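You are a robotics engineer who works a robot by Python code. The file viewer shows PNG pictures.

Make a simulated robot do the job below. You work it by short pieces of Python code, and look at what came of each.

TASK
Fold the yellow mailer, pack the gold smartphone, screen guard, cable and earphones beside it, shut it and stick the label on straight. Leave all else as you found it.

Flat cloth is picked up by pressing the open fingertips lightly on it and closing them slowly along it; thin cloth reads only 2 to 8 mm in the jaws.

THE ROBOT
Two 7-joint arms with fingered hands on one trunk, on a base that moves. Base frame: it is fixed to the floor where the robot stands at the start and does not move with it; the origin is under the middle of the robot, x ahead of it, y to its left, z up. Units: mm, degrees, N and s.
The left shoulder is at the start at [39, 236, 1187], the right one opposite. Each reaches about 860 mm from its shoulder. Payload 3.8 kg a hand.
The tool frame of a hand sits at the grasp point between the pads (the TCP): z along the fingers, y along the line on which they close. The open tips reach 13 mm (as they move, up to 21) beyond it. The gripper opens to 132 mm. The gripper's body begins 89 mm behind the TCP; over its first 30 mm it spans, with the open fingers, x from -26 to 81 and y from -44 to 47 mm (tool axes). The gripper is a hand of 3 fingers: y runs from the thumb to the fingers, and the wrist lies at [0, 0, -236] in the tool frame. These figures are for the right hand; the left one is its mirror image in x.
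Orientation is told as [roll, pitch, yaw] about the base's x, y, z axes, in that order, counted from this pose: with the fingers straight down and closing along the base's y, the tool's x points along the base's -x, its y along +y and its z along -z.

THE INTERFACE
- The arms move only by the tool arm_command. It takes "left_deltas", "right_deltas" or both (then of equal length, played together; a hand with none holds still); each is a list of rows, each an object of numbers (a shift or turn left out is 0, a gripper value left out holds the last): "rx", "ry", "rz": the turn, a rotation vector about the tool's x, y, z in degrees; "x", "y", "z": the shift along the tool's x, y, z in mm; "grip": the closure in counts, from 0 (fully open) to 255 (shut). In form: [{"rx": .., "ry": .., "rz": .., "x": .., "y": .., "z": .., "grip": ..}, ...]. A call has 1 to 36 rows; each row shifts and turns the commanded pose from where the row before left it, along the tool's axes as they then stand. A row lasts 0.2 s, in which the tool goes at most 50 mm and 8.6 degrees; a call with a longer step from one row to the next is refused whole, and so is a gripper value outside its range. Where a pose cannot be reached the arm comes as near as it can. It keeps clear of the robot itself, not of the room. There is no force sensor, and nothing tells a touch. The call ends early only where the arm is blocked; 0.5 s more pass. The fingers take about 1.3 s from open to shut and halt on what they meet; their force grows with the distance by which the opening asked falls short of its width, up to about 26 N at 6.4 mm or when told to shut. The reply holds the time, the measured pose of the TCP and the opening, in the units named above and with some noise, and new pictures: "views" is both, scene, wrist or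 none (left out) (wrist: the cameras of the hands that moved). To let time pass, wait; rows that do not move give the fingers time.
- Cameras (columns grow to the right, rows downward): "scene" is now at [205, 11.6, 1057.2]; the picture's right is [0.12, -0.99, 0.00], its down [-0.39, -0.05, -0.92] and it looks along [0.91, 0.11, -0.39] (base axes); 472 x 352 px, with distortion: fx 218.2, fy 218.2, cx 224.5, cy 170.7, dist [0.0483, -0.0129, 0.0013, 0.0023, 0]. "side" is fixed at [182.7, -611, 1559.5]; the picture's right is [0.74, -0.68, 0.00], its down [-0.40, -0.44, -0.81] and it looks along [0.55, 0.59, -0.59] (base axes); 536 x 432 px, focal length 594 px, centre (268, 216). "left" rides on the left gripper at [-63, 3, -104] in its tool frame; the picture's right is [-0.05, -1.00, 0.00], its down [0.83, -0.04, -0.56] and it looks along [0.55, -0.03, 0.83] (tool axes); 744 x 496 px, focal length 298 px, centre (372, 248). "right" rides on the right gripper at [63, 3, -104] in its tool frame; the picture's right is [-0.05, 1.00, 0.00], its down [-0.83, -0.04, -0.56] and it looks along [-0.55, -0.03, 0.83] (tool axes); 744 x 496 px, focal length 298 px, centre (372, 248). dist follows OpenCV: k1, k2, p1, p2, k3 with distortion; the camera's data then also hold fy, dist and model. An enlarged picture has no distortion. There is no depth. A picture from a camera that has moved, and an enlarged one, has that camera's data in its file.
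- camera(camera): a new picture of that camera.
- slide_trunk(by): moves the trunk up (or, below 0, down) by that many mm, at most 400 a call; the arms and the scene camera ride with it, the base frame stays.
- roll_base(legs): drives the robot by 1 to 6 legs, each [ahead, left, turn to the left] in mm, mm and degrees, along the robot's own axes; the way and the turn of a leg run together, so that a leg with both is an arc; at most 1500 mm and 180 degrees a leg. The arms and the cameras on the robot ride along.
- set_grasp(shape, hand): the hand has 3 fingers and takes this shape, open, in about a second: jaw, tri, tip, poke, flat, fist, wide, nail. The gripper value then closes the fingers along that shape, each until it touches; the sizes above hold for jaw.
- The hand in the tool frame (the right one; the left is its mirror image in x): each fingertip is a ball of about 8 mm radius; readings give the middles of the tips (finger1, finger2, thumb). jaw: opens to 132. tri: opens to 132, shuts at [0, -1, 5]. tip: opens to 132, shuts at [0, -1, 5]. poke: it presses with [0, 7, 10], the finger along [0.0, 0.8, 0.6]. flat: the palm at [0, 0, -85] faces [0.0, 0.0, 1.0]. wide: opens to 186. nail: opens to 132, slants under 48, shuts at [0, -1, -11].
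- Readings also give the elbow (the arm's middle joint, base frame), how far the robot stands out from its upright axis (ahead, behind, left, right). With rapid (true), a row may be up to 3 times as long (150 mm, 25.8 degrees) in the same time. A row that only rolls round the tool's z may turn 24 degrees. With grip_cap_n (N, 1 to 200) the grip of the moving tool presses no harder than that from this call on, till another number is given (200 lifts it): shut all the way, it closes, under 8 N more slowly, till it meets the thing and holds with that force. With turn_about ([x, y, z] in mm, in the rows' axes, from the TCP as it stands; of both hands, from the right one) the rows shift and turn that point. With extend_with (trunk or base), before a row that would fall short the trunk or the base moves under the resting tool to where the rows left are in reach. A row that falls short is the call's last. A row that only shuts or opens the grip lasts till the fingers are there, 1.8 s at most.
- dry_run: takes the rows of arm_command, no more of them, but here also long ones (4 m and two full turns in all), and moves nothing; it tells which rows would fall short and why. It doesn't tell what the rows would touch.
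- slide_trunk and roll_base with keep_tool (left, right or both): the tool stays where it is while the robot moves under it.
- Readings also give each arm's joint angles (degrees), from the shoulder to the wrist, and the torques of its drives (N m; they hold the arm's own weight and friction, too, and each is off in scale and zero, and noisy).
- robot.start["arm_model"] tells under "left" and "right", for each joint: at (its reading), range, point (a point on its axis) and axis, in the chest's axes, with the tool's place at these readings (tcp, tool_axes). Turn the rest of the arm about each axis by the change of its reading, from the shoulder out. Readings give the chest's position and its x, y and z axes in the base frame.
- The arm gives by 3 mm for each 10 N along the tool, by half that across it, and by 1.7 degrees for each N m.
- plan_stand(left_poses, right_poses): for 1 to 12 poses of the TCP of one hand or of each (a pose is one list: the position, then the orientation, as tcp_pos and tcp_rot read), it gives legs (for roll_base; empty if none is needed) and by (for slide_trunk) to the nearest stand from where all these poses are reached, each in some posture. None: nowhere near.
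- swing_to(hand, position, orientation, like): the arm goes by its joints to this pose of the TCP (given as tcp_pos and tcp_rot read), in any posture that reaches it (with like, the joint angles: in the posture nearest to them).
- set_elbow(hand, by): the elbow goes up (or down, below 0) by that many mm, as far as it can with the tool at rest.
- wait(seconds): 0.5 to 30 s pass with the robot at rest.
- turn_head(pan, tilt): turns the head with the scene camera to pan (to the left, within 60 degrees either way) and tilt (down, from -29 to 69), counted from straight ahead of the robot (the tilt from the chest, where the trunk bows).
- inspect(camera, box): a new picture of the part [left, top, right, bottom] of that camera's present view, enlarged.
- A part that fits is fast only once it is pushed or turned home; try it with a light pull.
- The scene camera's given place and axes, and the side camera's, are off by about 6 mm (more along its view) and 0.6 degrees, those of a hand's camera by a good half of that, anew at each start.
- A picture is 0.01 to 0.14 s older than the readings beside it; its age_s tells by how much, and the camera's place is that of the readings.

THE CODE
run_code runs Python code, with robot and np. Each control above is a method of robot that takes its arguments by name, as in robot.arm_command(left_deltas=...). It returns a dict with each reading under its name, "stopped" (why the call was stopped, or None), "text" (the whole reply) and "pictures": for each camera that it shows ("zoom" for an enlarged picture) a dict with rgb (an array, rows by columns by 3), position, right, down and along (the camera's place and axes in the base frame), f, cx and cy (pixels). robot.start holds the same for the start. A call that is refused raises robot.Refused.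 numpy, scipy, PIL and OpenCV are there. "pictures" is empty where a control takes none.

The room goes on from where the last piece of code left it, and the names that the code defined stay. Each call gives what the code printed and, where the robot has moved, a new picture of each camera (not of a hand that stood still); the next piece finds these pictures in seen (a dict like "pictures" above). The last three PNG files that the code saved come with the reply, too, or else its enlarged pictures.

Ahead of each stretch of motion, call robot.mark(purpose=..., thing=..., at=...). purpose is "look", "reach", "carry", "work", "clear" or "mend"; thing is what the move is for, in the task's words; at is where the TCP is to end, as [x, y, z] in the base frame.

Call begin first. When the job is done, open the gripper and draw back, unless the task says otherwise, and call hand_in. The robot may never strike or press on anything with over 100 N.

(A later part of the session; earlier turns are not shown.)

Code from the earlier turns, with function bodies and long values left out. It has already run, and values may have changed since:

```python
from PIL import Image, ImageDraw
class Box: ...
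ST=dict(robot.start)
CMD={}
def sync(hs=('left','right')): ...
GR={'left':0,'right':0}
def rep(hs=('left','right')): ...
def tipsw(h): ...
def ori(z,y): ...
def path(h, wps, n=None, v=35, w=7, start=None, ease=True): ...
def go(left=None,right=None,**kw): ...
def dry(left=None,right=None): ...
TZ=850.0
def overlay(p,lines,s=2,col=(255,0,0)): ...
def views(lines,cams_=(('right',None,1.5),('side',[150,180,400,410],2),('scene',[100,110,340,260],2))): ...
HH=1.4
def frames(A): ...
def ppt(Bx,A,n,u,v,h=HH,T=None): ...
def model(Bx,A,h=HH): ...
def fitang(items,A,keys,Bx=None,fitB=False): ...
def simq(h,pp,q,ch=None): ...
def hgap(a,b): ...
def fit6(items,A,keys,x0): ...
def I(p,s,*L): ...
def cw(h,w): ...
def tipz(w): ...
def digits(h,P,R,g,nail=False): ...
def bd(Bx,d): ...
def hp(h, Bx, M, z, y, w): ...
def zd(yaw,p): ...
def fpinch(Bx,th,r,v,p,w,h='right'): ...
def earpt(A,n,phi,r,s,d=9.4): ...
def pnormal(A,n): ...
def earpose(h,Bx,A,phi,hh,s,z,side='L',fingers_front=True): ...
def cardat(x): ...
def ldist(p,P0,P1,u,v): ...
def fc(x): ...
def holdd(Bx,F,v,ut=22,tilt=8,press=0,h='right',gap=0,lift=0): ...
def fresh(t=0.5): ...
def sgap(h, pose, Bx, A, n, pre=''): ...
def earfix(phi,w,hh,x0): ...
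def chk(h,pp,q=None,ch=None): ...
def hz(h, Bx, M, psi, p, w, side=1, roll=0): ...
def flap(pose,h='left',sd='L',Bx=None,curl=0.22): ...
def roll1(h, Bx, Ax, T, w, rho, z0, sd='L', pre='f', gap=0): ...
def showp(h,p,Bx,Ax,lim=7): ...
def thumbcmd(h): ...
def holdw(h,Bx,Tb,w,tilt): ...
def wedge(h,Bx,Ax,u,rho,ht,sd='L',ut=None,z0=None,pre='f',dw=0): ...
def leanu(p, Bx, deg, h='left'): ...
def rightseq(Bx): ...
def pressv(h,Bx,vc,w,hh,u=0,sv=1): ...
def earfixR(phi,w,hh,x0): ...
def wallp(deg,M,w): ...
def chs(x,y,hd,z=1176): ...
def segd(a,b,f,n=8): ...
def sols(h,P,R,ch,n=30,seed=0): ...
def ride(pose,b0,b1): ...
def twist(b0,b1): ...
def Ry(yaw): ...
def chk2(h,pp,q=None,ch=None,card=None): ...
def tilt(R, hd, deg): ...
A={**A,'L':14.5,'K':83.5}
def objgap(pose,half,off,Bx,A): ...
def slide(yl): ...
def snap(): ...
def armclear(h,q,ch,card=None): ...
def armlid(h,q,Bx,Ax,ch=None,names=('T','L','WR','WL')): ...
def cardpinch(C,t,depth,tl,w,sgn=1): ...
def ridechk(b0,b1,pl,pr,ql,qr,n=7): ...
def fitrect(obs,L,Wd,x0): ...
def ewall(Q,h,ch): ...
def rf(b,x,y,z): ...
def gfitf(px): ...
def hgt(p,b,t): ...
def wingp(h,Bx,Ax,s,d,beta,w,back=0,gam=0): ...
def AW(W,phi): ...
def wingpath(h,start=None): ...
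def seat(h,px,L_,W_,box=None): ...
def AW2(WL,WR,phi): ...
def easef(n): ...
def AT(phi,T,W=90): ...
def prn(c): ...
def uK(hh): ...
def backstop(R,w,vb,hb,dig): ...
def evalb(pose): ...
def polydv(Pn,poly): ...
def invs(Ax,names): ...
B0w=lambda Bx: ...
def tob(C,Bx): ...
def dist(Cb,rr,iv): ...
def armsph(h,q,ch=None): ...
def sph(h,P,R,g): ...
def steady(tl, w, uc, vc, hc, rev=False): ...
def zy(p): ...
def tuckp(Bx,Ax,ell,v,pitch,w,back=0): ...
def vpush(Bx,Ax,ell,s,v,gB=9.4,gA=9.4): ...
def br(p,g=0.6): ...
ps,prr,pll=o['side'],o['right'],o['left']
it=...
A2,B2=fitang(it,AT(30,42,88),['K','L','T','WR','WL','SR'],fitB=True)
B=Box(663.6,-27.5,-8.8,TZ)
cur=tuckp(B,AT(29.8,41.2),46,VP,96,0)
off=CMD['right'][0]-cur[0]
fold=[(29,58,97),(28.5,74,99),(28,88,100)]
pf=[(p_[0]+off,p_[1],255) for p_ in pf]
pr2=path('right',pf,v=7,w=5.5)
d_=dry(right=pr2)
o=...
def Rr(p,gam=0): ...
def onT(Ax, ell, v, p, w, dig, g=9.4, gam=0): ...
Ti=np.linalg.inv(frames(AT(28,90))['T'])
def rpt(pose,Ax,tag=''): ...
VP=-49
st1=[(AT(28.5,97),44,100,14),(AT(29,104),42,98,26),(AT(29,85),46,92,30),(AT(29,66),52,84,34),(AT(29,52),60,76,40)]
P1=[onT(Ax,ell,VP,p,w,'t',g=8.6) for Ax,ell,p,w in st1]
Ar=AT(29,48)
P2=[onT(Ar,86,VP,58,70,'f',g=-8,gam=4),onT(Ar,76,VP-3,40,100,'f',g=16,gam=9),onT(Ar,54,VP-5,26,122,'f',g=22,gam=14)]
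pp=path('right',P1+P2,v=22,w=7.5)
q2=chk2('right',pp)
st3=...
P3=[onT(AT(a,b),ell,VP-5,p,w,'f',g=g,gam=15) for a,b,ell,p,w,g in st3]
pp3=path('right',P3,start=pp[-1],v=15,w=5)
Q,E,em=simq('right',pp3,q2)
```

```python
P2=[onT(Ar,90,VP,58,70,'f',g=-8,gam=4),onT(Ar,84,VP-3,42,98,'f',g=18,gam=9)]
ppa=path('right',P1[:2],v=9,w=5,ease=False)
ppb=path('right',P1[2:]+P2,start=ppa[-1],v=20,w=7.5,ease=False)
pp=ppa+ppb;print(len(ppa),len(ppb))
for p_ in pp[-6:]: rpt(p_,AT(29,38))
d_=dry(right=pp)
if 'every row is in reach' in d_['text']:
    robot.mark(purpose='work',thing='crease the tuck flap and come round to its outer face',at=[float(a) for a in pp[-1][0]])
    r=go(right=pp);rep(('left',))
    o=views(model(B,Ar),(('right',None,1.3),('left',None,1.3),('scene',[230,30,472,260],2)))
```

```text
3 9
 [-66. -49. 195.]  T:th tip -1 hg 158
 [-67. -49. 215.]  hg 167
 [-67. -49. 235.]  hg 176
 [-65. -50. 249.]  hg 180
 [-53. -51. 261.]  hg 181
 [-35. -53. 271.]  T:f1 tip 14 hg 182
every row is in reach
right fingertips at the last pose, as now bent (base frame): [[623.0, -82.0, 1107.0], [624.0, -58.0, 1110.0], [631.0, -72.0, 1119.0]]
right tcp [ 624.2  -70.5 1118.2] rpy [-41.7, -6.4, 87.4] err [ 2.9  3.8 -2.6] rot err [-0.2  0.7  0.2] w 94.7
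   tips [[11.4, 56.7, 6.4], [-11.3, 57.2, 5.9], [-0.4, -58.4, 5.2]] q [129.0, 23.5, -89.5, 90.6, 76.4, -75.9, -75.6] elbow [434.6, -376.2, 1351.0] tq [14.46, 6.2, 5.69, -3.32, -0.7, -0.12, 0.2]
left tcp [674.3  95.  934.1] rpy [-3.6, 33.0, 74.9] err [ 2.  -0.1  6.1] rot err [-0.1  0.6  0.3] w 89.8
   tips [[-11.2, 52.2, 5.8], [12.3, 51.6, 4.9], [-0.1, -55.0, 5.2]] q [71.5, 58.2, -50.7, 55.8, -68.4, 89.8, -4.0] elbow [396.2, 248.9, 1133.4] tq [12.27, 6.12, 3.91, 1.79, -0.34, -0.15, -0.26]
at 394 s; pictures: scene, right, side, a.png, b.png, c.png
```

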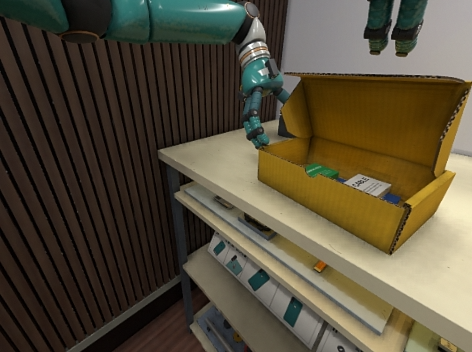

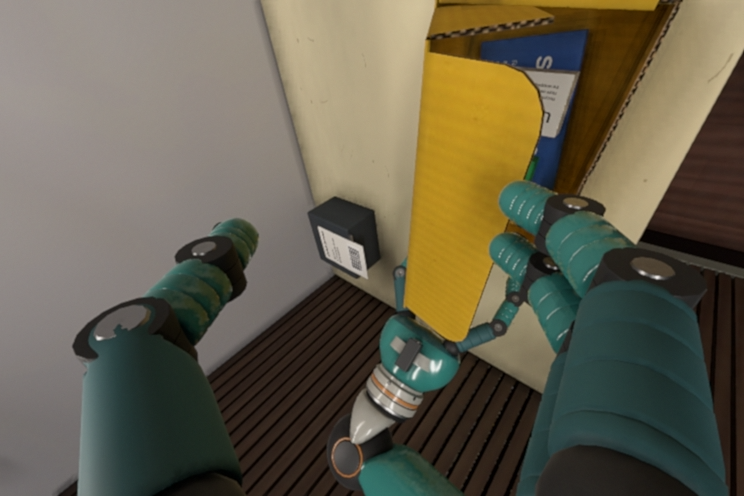

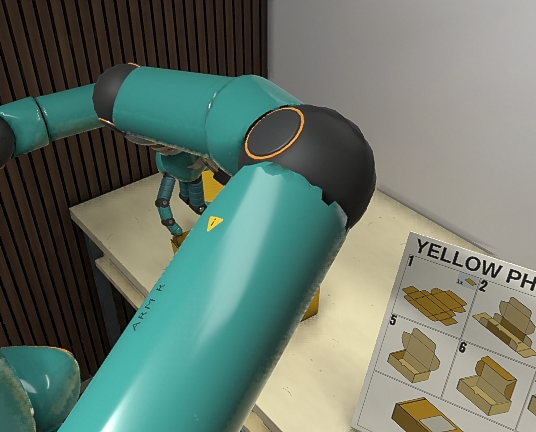

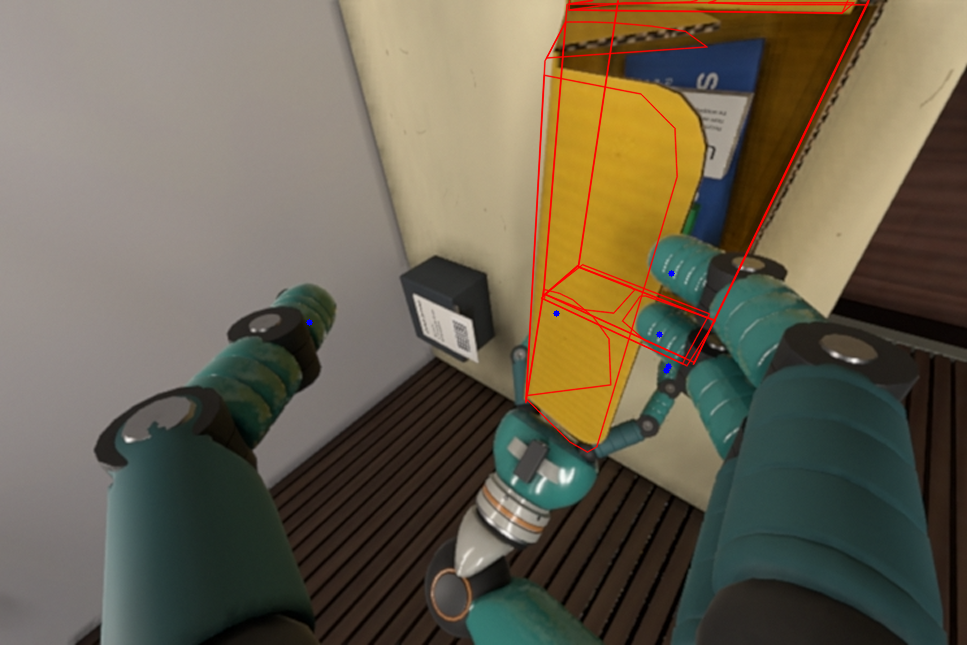

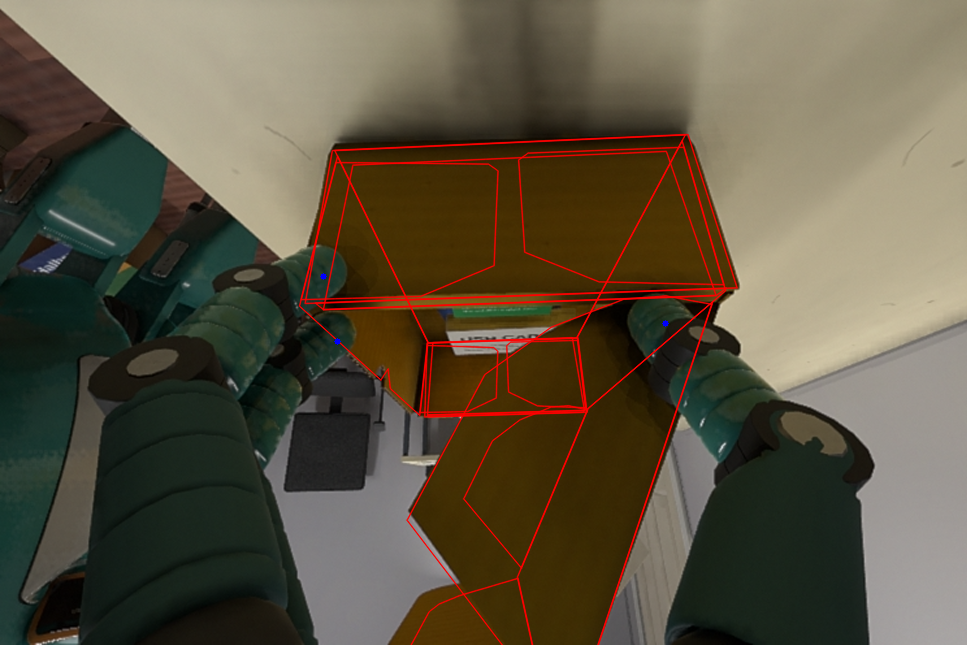

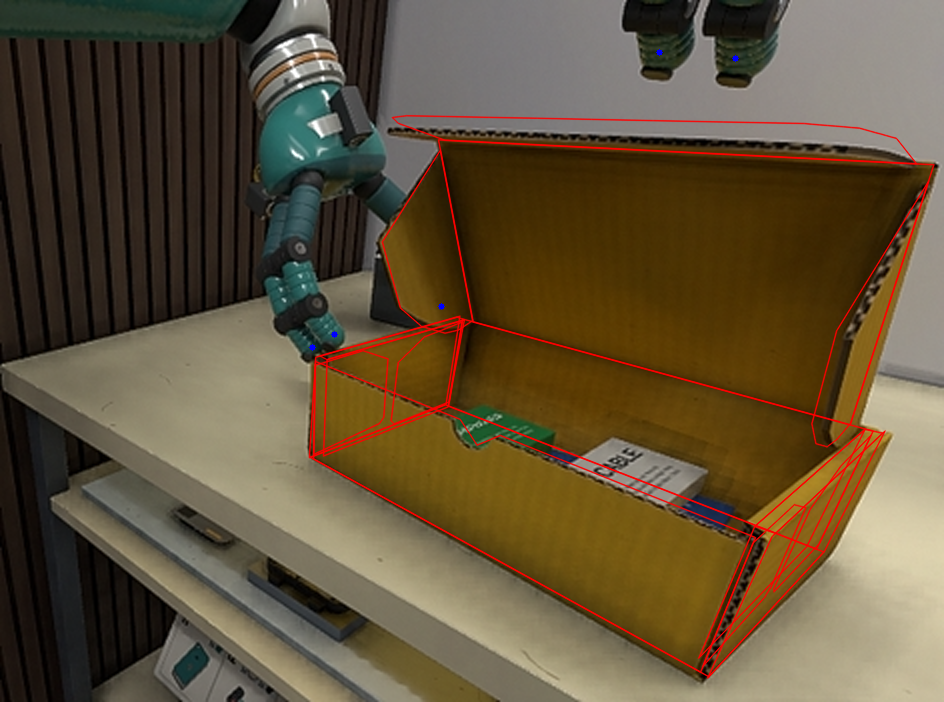

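```python
sync(('right',))
prr,pll,psc=o['right'],o['left'],o['scene']
it=[(prr,558/1.3,50/1.3,('L',278.5,-104.5,0)),(prr,705/1.3,148/1.3,('T',341,-80)),(prr,603/1.3,441/1.3,('T',341,80)),(prr,527/1.3,399/1.3,('L',278.5,104.5,0)),
(psc,440/2,141/2,('L',278.5,104.5)),(psc,936/2,163/2,('L',278.5,-104.5)),(psc,389/2,130/2,('T',336,93)),(pll,409/1.3,511/1.3,('WL',251,165,0)),(pll,459/1.3,583/1.3,('T',278.5,100,2.8))]
A2=fitang(it[:-1],AT(30,58,88),['K','L','T','WL'])
print('phi',A2['K']+A2['L']-90)
A['K']=89
def tipb(Ax): return np.round(B.b(ppt(B,Ax,'T',341,0,0)),1)
print(np.round(B.b(ppt(B,A,'F',-140,-50,2.8)),1),np.round(B.b(ppt(B,A,'F',-140,-50,0)),1))
for a,b in ((55,100),(58,104),(61,107),(64,107),(67,106),(70,104)): print(a,b,tipb(AT(a,b)))
```

```text
{'K': np.float64(89.8), 'L': np.float64(30.5), 'T': np.float64(53.4), 'WL': np.float64(95.4)} [-4.1  4.3 -2.8  7.9  3.1 -0.8  0.2  2.  -1.6  0.8 -1.8  2.2 -0.9  2.
 -0.  -0.1]
phi 30.278699532645035
[-74.4 -50.   70.3] [-77.2 -50.   70.1]
55 100 [-69.1   0.   93.7]
58 104 [-66.1   0.   84.7]
61 107 [-63.5   0.   76.6]
64 107 [-63.6  -0.   69.5]
67 106 [-64.5  -0.   62.5]
70 104 [-66.1  -0.   55.6]
at 394 s; pictures: none, as the robot has not moved
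```

```python
def vp2(Ax,ell,s,v,gam=15,gB=9.5,gA=9.5):
    ex=0
    for it_ in range(3):
        ps_,w,p,b,a=vpush(B,Ax,ell,s,v,gB+ex,gA);R=Rr(p,gam);n=B.R@frames(Ax)['T'][:3,2]
        ex=abs(n@R[:,0])*12
    gr=cw('right',w);tp=[d[3] for d in digits('right',np.zeros(3),R,gr)]
    return (B.w((a+b)/2)-((tp[0]+tp[1])/2+tp[2])/2,R,gr),round(w),round(p)
VP=-48
early=[onT(AT(30,54),54,VP,20,84,'f',g=22,gam=14),onT(AT(30,54),51,VP,10,78,'f',g=10.8,gam=16),onT(AT(36,67),50,VP,0,74,'f',g=10.5,gam=17)]
vk=[(42,80,50,94),(48,91,49,92),(54,100,48,90),(59,105,47,89),(63,107,46,88),(67,106,43,87),(72,103,33,87)]
V=[vp2(AT(a,b),ell,s,VP,gam=17 if a<50 else 15) for a,b,ell,s in vk]
for ps_,Ax in zip(early,(AT(30,54),AT(30,54),AT(36,67))): rpt(ps_,Ax)
for (ps_,w,p),k in zip(V,vk): rpt(ps_,AT(*k[:2]),f'{k[:2]} w{w} p{p}')
ppa=path('right',early[:2],v=25,w=7,ease=False);ppb=path('right',early[2:]+[v_[0] for v_ in V[:3]],start=ppa[-1],v=14,w=4,ease=False)
for p_ in ppa: rpt(p_,AT(30,54))
q2=chk2('right',ppa+ppb);Q,E,em=simq('right',ppa+ppb,np.array(ST['right_joint angles']));print(np.round(Q[:,3]))
dry(right=ppa+ppb)
```

```text
[ -2. -49. 242.]  T:f1 tip 13 hg 170
 [ -0. -49. 222.]  T:f1 tip 1 hg 168
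 [-16. -49. 189.]  T:f1 tip 1 hg 168
(42, 80) w70 p-7 [-26. -49. 156.]  T:f1 tip 0 L:th tip 0 hg 156
(48, 91) w65 p3 [-31. -49. 141.]  T:f1 tip -0 L:th tip -0 hg 146
(54, 100) w61 p13 [-34. -49. 126.]  T:f1 tip 0 L:th tip 0 hg 140
(59, 105) w58 p19 [-36. -49. 116.]  T:f1 tip 0 L:th tip 0 hg 137
(63, 107) w57 p23 [-38. -49. 108.]  T:f1 tip 0 L:th tip 0 F:f1 tip 9 hg 136
(67, 106) w57 p24 [-40. -49. 102.]  T:f1 tip 0 L:th tip 0 F:f1 tip 3 hg 135
(72, 103) w53 p21 [-42. -49.  98.]  T:f1 tip 0 L:th tip 0 F:f1 tip 0 hg 135
 [-20. -49. 263.]  hg 175
 [-10. -49. 255.]  hg 172
 [ -4. -49. 246.]  hg 171
 [ -1. -49. 235.]  T:f1 tip 9 hg 170
 [ -0. -49. 222.]  T:f1 tip 1 hg 168
right n 16 err 0.0 margin (38, 6) arm-card [199, 199, 199, 199, 199, 199, 195, 182, 170, 158, 155, 161, 168, 175, 182, 190] q [110.  23. -87.  80.  91. -64. -91.] elbow [ 471. -404. 1247.]
[86. 81. 76. 71. 66. 65. 63. 61. 60. 58. 60. 65. 70. 74. 77. 80.]
every row is in reach
right fingertips at the last pose, as now bent (base frame): [[569.0, -73.0, 954.0], [571.0, -50.0, 960.0], [680.0, -79.0, 983.0]]
at 394 s; pictures: scene, side
```

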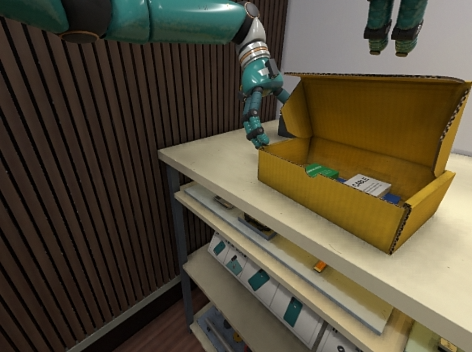

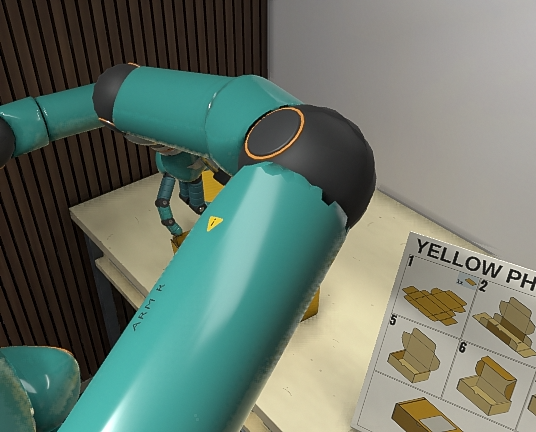

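```python
from scipy.optimize import brentq
WV=62;gV=cw('right',WV)
def vp3(Ax,ell,v,gam=15,gB=9.5,gA=9.5,w=WV):
    def wf(s):
        ex=0
        for it_ in range(3):
            ps_,w_,p,b,a=vpush(B,Ax,ell,s,v,gB+ex,gA);R=Rr(p,gam);n=B.R@frames(Ax)['T'][:3,2];ex=abs(n@R[:,0])*12
        return w_-w,R,a,b,p
    s=brentq(lambda s:wf(s)[0],40,125);_,R,a,b,p=wf(s)
    gr=cw('right',w);tp=[d[3] for d in digits('right',np.zeros(3),R,gr)]
    return (B.w((a+b)/2)-((tp[0]+tp[1])/2+tp[2])/2,R,gr),round(s),round(p)
early=[onT(AT(30,54),54,VP,20,72,'f',g=22,gam=14),onT(AT(30,54),51,VP,10,WV,'f',g=11.5,gam=16),onT(AT(36,67),50,VP,1,WV,'f',g=10.5,gam=17)]
vk=[(42,81,50),(48,92,49),(54,101,48)]
V=[vp3(AT(a,b),ell,VP,gam=17 if a<50 else 15) for a,b,ell in vk]
for (ps_,s,p),k in zip(V,vk): rpt(ps_,AT(*k[:2]),f'{k[:2]} s{s} p{p}')
ppa=path('right',early[:2],v=25,w=7,ease=False);ppb=path('right',early[2:]+[v_[0] for v_ in V],start=ppa[-1],v=13,w=4,ease=False)
print([round(p_[2]) for p_ in ppa+ppb])
robot.mark(purpose='work',thing='fold the tuck flap and lower the lid of the yellow mailer',at=[float(a) for a in ppb[-1][0]])
r=go(right=ppa+ppb);rep(('left',))
o=views(model(B,AT(54,101,88)),(('right',None,1.3),('left',None,1.3),('scene',[230,60,472,280],2)))
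```

```text
(42, 81) s104 p-2 [-30. -49. 159.]  T:f1 tip 0 L:th tip 0 hg 156
(48, 92) s96 p6 [-33. -49. 142.]  T:f1 tip 0 L:th tip 0 hg 146
(54, 101) s88 p12 [-33. -49. 126.]  T:f1 tip 0 L:th tip 0 hg 140
[80, 95, 110, 123, 135, 135, 135, 135, 135, 135, 135, 135, 135, 135]
right tcp [621.8 -72.9 976. ] rpy [-12.3, -14.9, 84.5] err [-1.8 -1.8  0.5] rot err [0.3 0.2 0.1] w 62.7
   tips [[12.2, 40.5, 5.4], [-12.1, 38.9, 6.2], [0.1, -40.5, 3.9]] q [108.5, 23.2, -85.6, 78.7, 90.7, -64.6, -93.0] elbow [471.2, -404.4, 1244.0] tq [15.65, 5.56, 5.51, -2.58, -0.87, 0.09, 0.15]
left tcp [673.8  95.5 932.9] rpy [-3.8, 33.0, 74.7] err [1.5 0.4 4.9] rot err [-0.1  0.4  0.2] w 88.4
   tips [[-11.2, 52.2, 5.8], [12.3, 51.6, 4.9], [-0.3, -52.7, 3.2]] q [71.5, 57.7, -50.9, 55.1, -68.4, 90.0, -4.4] elbow [394.1, 246.3, 1135.3] tq [11.87, 7.54, 4.16, 1.64, -0.46, -0.09, -0.07]
at 397 s; pictures: scene, right, side, a.png, b.png, c.png
```

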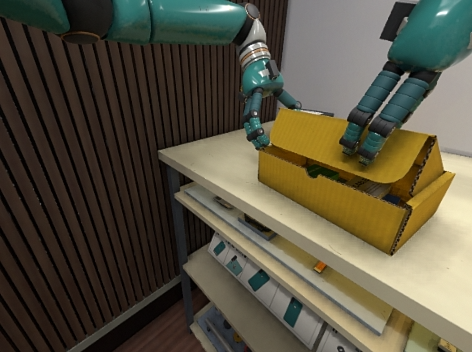

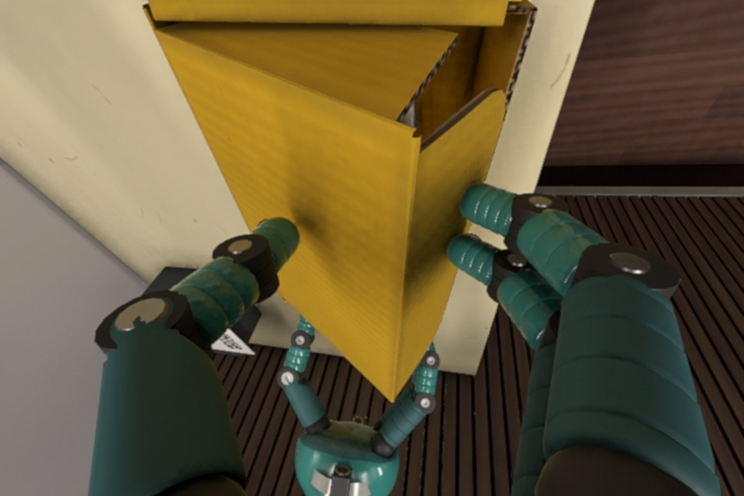

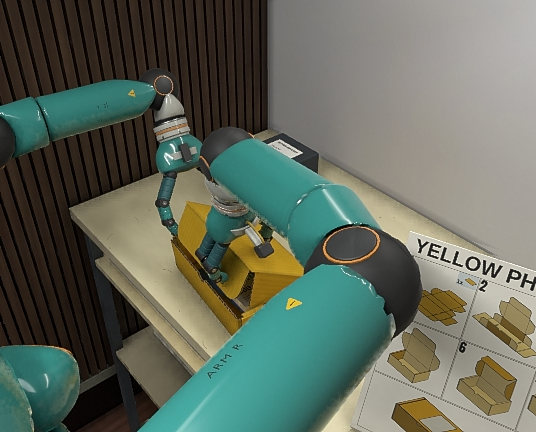

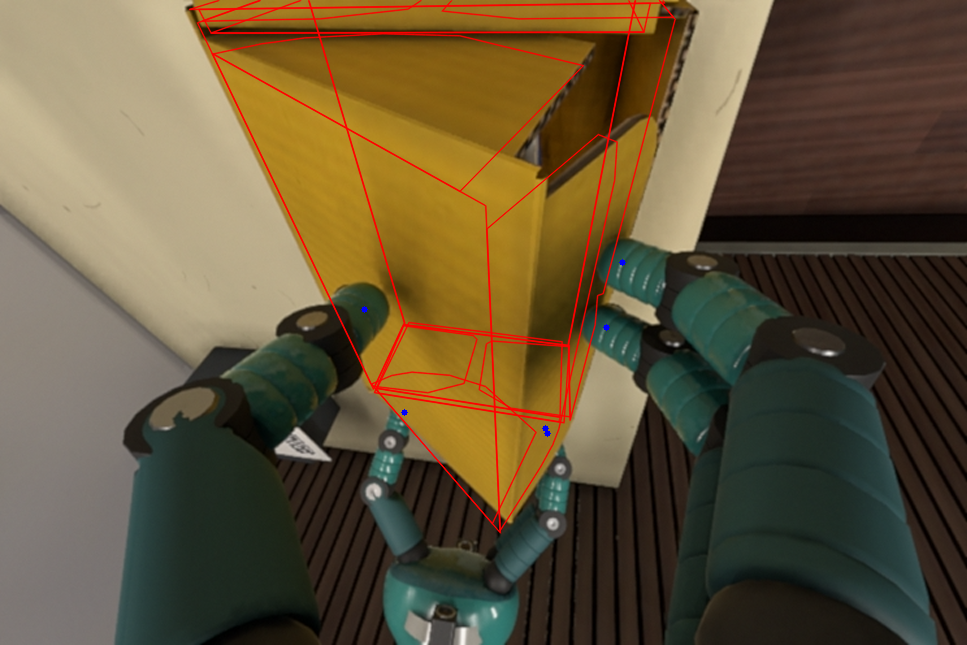

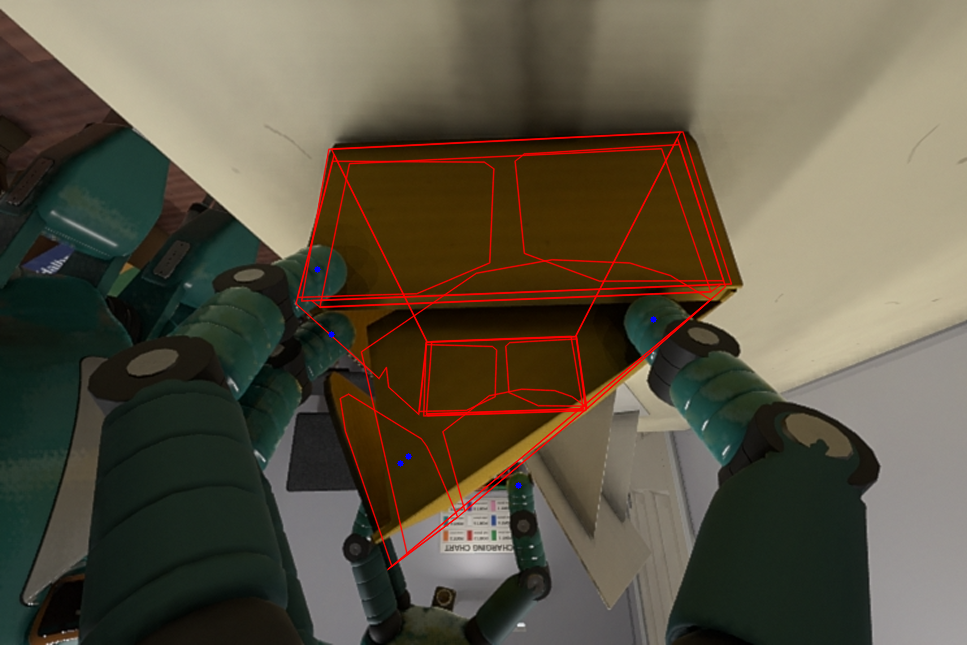

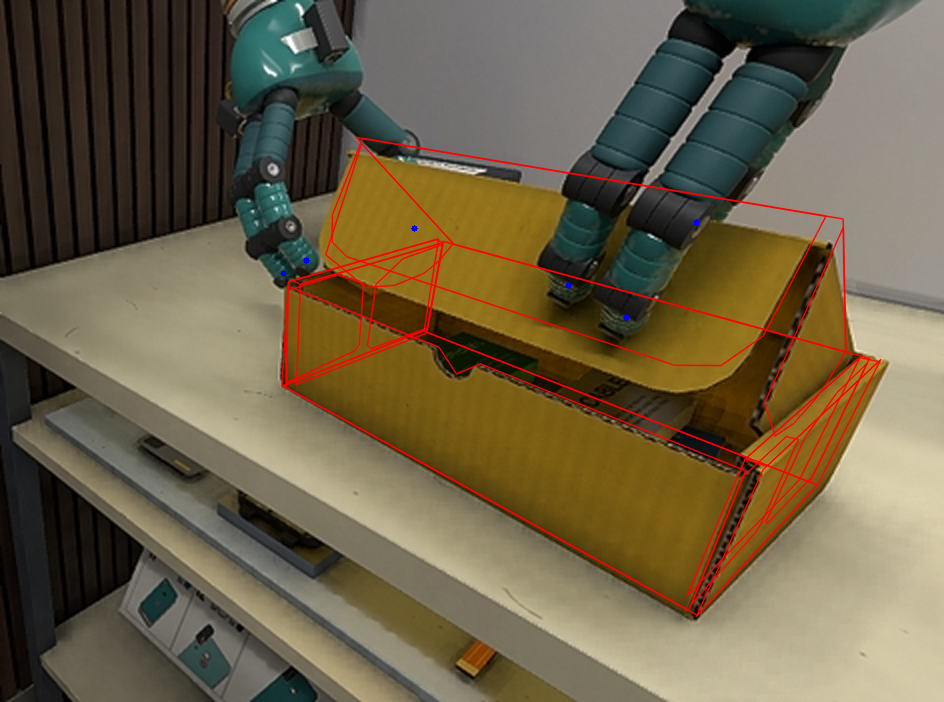

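```python
prr,pll,psc=o['right'],o['left'],o['scene']
it=[(prr,544/1.3,170/1.3,('L',278.5,-104.5,0)),(prr,511/1.3,523/1.3,('L',278.5,104.5,0)),(prr,594/1.3,45/1.3,('WR',251,-165,0)),(prr,204/1.3,37/1.3,('L',139.8,-104.5,0)),
(prr,696/1.3,10/1.3,('F',-140,-113,0)),(prr,187/1.3,8/1.3,('SR',72,-185.7,0)),(prr,646/1.3,116/1.3,('T',329,-97,0)),
(psc,349/2,151/2,('L',278.5,104.5,0)),(psc,829/2,242/2,('L',278.5,-104.5,0)),(psc,670/2,391/2,('T',341,-80,0)),(psc,697/2,618/2,('SR',-72,-116,-1)),(psc,283/2,386/2,('SL',-72,116,-1)),
(pll,377/1.3,542/1.3,('L',278.5,104.5,0)),(pll,328/1.3,380/1.3,('T',336,93,0)),(pll,692/1.3,131/1.3,('SL',72,116,-1)),(pll,332/1.3,146/1.3,('SL',-72,116,-1)),(pll,742/1.3,286/1.3,('SL',72,185.7,0))]
A2,B2=fitang(it,AT(58,92,88),['K','L','T','WR','F','SR'],fitB=True)
T2=frames(A2)
print('phi',A2['K']+A2['L']-90,'tip',np.round(B2.b(ppt(B2,A2,'T',341,0,0)),1),'F',np.round(B2.b(ppt(B2,A2,'F',-140,-50,2.8)),1))
print([np.round((np.linalg.inv(T2['T'])@np.r_[B2.b(t),1])[:3]-[278.5,0,0],1) for t in tipsw('right')[:2]],np.round((np.linalg.inv(T2['L'])@np.r_[B2.b(tipsw('right')[2]),1])[:3]-[139.8,0,0],1))
print([np.round(B2.b(t),1) for t in tipsw('right')])
Image.fromarray(overlay(prr,model(B2,A2),1.3)).save('a.png');Image.fromarray(overlay(pll,model(B2,A2),1.3)).save('b.png');Image.fromarray(overlay(psc,model(B2,A2),2)).save('c.png')
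```

```text
{'K': np.float64(91.2), 'L': np.float64(56.9), 'T': np.float64(97.6), 'WR': np.float64(88.6), 'F': np.float64(83.0), 'SR': np.float64(92.9), 'x': np.float64(664.8), 'y': np.float64(-30.0), 'yaw': np.float64(-9.6)} [-1.8  1.5 -0.6 -1.4  1.3  0.2  1.8  2.2  0.   0.9  0.4 -0.2 -0.4  0.8
  1.1  0.4  1.6  0.8 -2.6  0.2  3.6  1.5  0.6 -0.7 -0.2 -0.3  0.3 -0.4
 -0.8  1.   1.6  0.4 -1.4  0.1]
phi 58.08564193679578 tip [-75.1   0.   87.1] F [-78.  -50.   70.1]
[array([ 41.3, -60.3,  -7.3]), array([ 36. , -36.7,  -9.6])] [ 86.7 -47.9 -15.8]
[array([-73.1, -60.3, 109.4]), array([-73. , -36.7, 115.2]), array([  5.1, -47.9, 130.6])]
at 397 s; pictures: a.png, b.png, c.png
```

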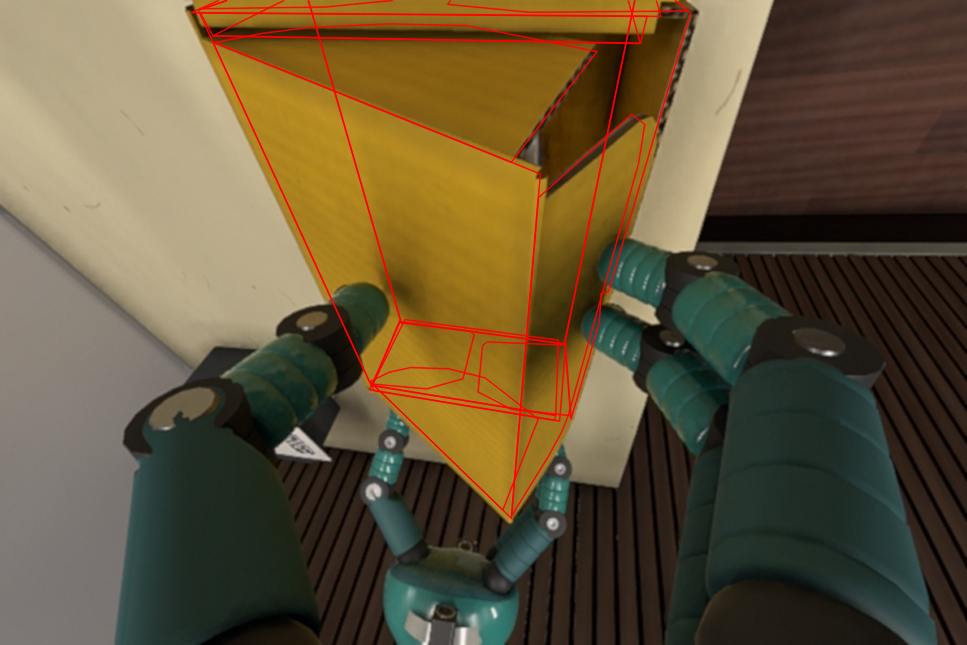

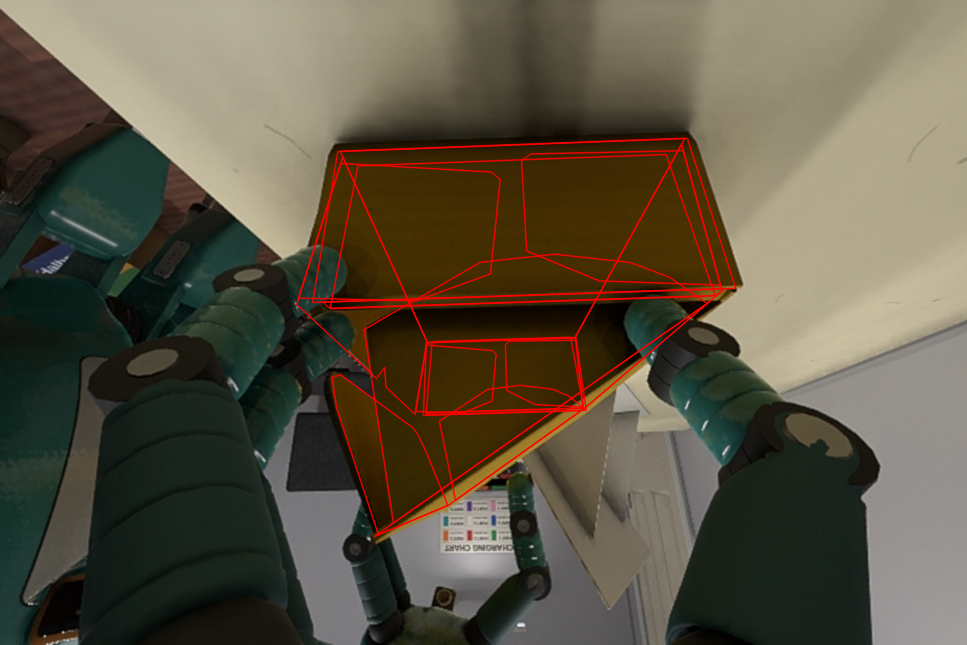

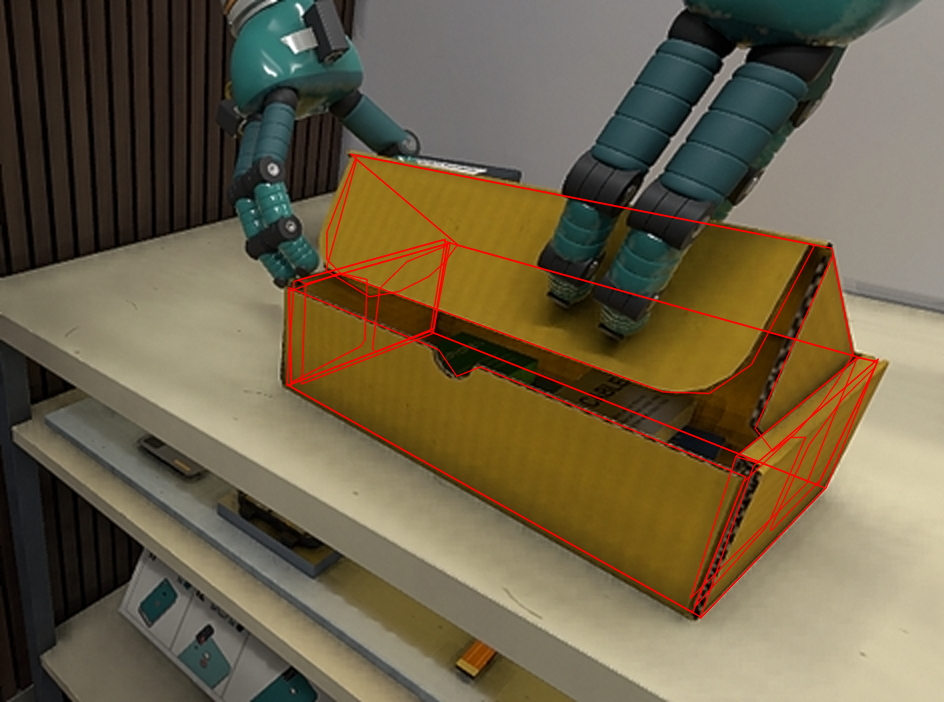

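```python
B=Box(664.6,-29.5,-9.4,TZ);A['K']=90.5;A['F']=84
sync(('right',))
print(np.round(B.b(CMD['right'][0]),1))
vk=[(59,105,41),(62,109,41),(66,108,40),(71,105,35)]
V=[vp3(AT(a,b),ell,VP,gam=15,gB=9.0,gA=g_) for (a,b,ell),g_ in zip(vk,(14,11,9.5,9.5))]
for (ps_,s,p),k in zip(V,vk): rpt(ps_,AT(*k[:2]),f'{k[:2]} s{s} p{p} tip {tipb(AT(*k[:2]))}')
ppb=path('right',[v_[0] for v_ in V],v=7,w=4)
print(len(ppb))
robot.mark(purpose='work',thing='lead the tuck flap behind the front wall of the yellow mailer',at=[float(a) for a in ppb[-1][0]])
r=go(right=ppb);rep(('left',))
o=views(model(B,AT(71,105,88)),(('right',None,1.3),('left',None,1.3),('scene',[230,60,472,280],2)))
```

```text
[-35.1 -49.8 126. ]
(59, 105) s83 p14 tip [-67.1  -0.   81.9] [-33. -49. 119.]  T:f1 tip -0 L:th tip 5 hg 139
(62, 109) s77 p14 tip [-63.2   0.   73.8] [-31. -49. 110.]  T:f1 tip -0 L:th tip 2 hg 137
(66, 108) s75 p16 tip [-64.2   0.   64.6] [-34. -49. 103.]  T:f1 tip -0 L:th tip 0 F:f1 tip 8 hg 136
(71, 105) s75 p17 tip [-66.5  -0.   53.1] [-37. -49.  97.]  T:f1 tip -0 L:th tip 0 F:f1 tip 1 hg 136
6
right tcp [622.9 -70.2 948.3] rpy [-17.8, -14.3, 85.2] err [2.5 1.8 1.7] rot err [-0.1 -0.7  0.1] w 63.1
   tips [[11.9, 40.5, 4.6], [-12.1, 38.9, 6.2], [0.1, -40.9, 4.6]] q [108.6, 22.0, -90.5, 82.6, 82.8, -60.5, -85.0] elbow [470.3, -396.2, 1239.3] tq [14.2, 5.15, 4.52, -2.23, -0.45, -0.07, 0.21]
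left tcp [673.8  95.6 933. ] rpy [-3.6, 33.2, 74.9] err [1.5 0.5 5. ] rot err [-0.3  0.6  0.3] w 89.3
   tips [[-11.2, 52.2, 5.8], [12.3, 51.6, 4.9], [-0.1, -52.7, 5.0]] q [71.4, 57.8, -50.9, 55.1, -68.4, 89.9, -4.3] elbow [393.6, 245.9, 1133.7] tq [11.96, 6.69, 3.93, 1.72, -0.53, 0.02, -0.16]
at 399 s; pictures: scene, right, side, a.png, b.png, c.png
```

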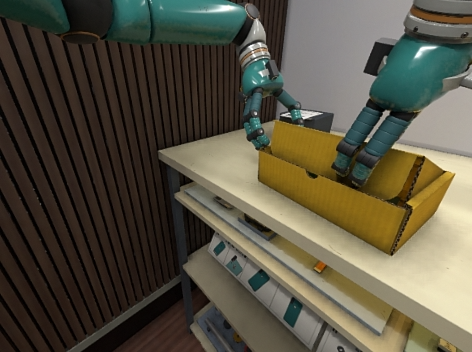

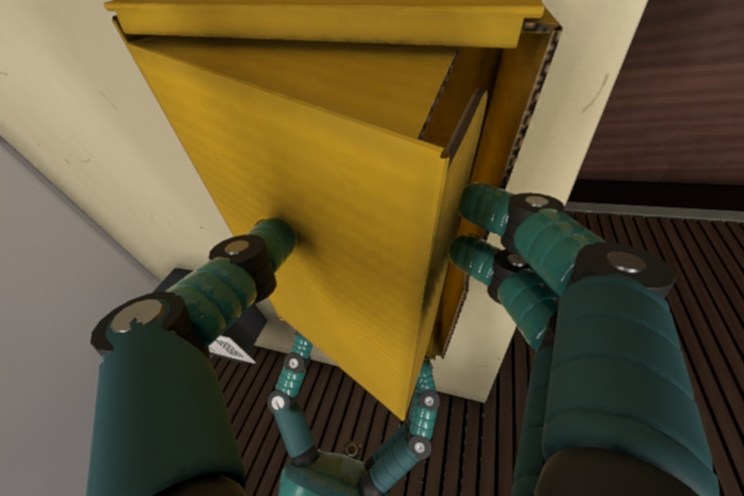

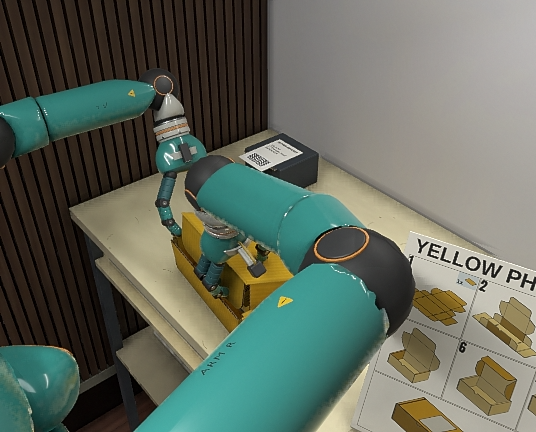

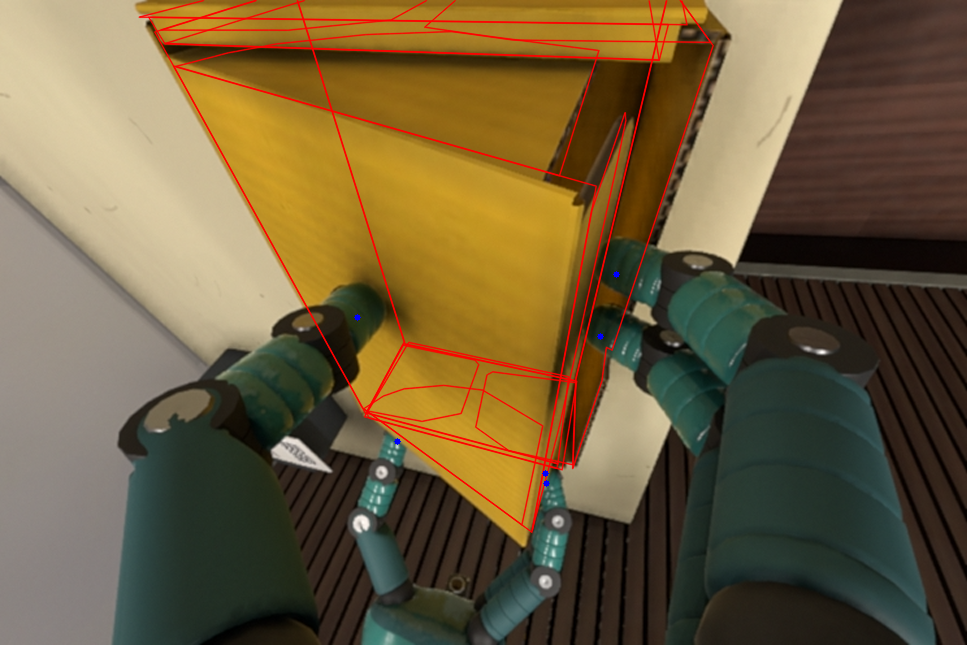

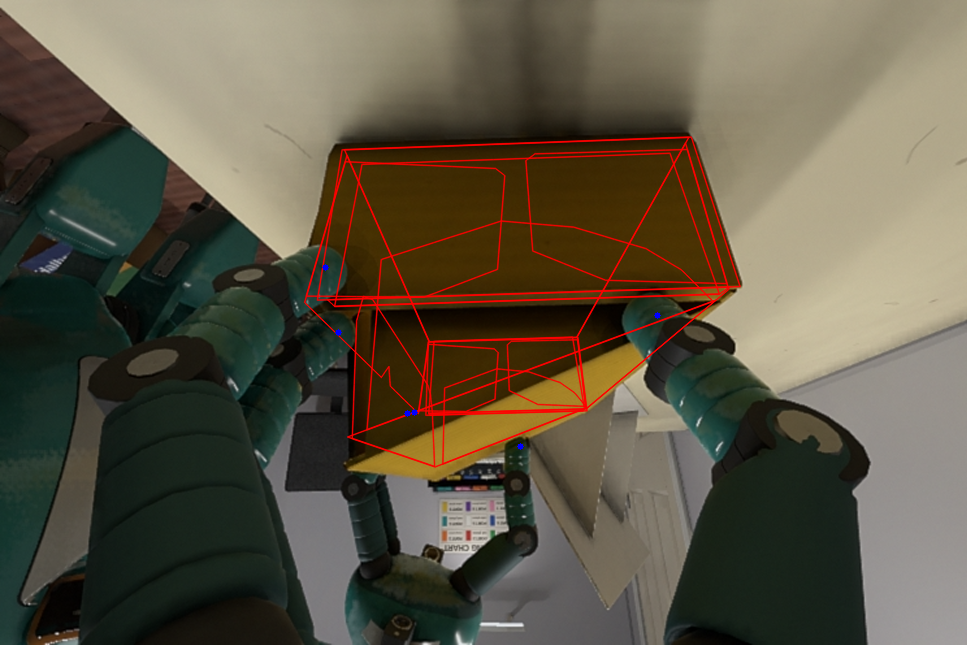

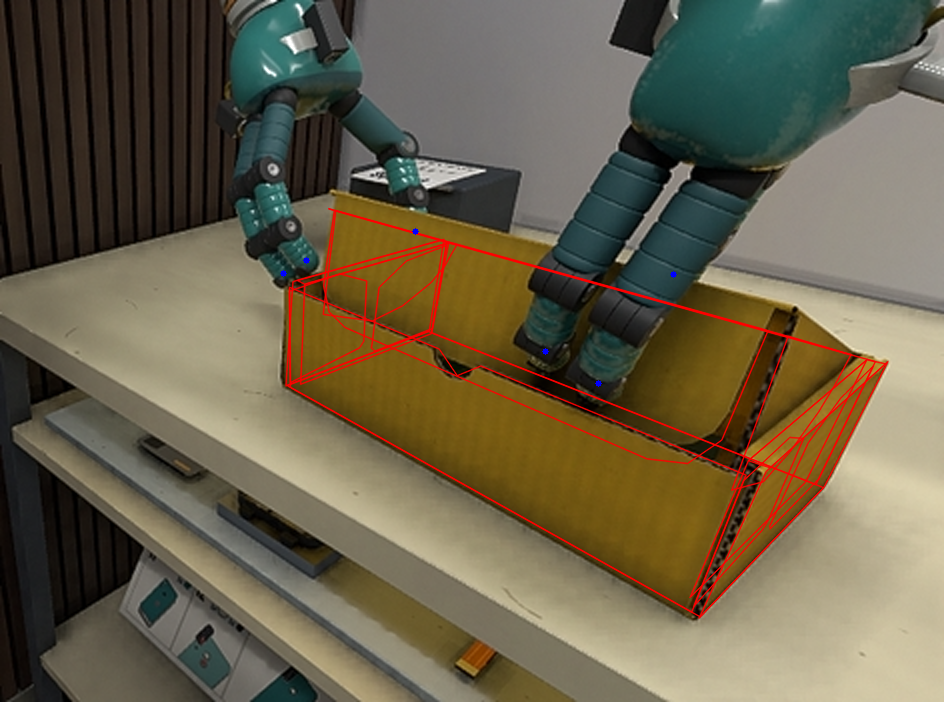

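```python
def onL(Ax,s,v,p,w,g=9.5,gam=15):
    R=Rr(p,gam);gr=cw('right',w);T=frames(Ax)['L']
    t=digits('right',np.zeros(3),R,gr)[2][3]
    return (B.w((T@np.array([139.8+s,v,HH-g,1]))[:3])-t,R,gr)
print([np.round(B.b(t),1) for t in tipsw('right')])
ks=[(74,76,10,WV),(80,84,3,WV),(86,92,0,WV),(92,96,0,WV)]
P4=[onL(AT(a,90),s,VP,p,w,g=8.0) for a,s,p,w in ks]
for ps_,k in zip(P4,ks): 
    rpt(ps_,AT(k[0]-2,95 if k[0]<80 else 88),str(k));print('   ',[np.round(B.b(d[3])).tolist() for d in digits('right',*ps_)])
ppb=path('right',P4,v=8,w=4);print(len(ppb))
chk2('right',ppb)
robot.mark(purpose='work',thing='press the lid of the yellow mailer shut',at=[float(a) for a in ppb[-1][0]])
r=go(right=ppb);rep(('left',))
print([np.round(B.b(t),1) for t in tipsw('right')])
o=views(model(B,AT(90,86,88)),(('right',None,1.3),('left',None,1.3),('scene',[230,60,472,280],2)))
```

```text
[array([-70.9, -57.3,  79.1]), array([-70.8, -33.7,  84. ]), array([  5.9, -45.8, 106.1])]
(74, 76, 10, 62) [-40. -49.  96.]  T:f1 tip -1 L:th tip -4 F:f1 tip 4 hg 137
    [[-78.0, -60.0, 82.0], [-79.0, -36.0, 88.0], [-0.0, -48.0, 99.0]]
(80, 84, 3, 62) [-51. -49.  95.]  T:f1 tip 11 L:th tip -4 F:f1 tip 11 hg 138
    [[-90.0, -60.0, 85.0], [-90.0, -36.0, 92.0], [-11.0, -48.0, 93.0]]
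(86, 92, 0, 62) [-60. -49.  89.]  L:th tip -5 hg 140
    [[-100.0, -60.0, 81.0], [-100.0, -36.0, 88.0], [-21.0, -48.0, 85.0]]
(92, 96, 0, 62) [-65. -49.  79.]  L:th tip -5 hg 141
    [[-105.0, -60.0, 72.0], [-105.0, -36.0, 78.0], [-26.0, -48.0, 75.0]]
8
right n 8 err 0.1 margin (43, 2) arm-card [183, 177, 171, 165, 162, 159, 159, 159] q [103.  21. -85.  75.  99. -65. -97.] elbow [ 474. -402. 1207.]
right tcp [600.4 -66.9 938.5] rpy [-2.7, -15.4, 81.0] err [8.3 0.4 9.3] rot err [-0.  -2.6 -0.3] w 63.0
   tips [[12.2, 38.6, 4.8], [-12.1, 38.9, 6.2], [0.1, -42.0, 3.1]] q [104.2, 21.2, -85.3, 75.2, 97.0, -64.2, -95.7] elbow [476.5, -398.9, 1217.0] tq [6.76, -1.03, 0.58, 2.22, 1.92, -0.76, 0.38]
left tcp [673.6  95.3 932.6] rpy [-3.7, 33.1, 74.6] err [1.3 0.2 4.6] rot err [-0.2  0.5  0.1] w 88.4
   tips [[-11.2, 52.2, 5.8], [12.3, 51.6, 4.9], [-0.3, -52.5, 4.0]] q [71.4, 57.7, -51.0, 55.0, -68.5, 90.0, -4.6] elbow [395.0, 244.7, 1132.8] tq [11.58, 6.51, 3.67, 1.35, -0.49, 0.05, 0.01]
[array([-95.5, -57.7,  78.9]), array([-95.9, -33.9,  84. ]), array([-15.1, -46.9,  87.4])]
at 401 s; pictures: scene, right, side, a.png, b.png, c.png
```

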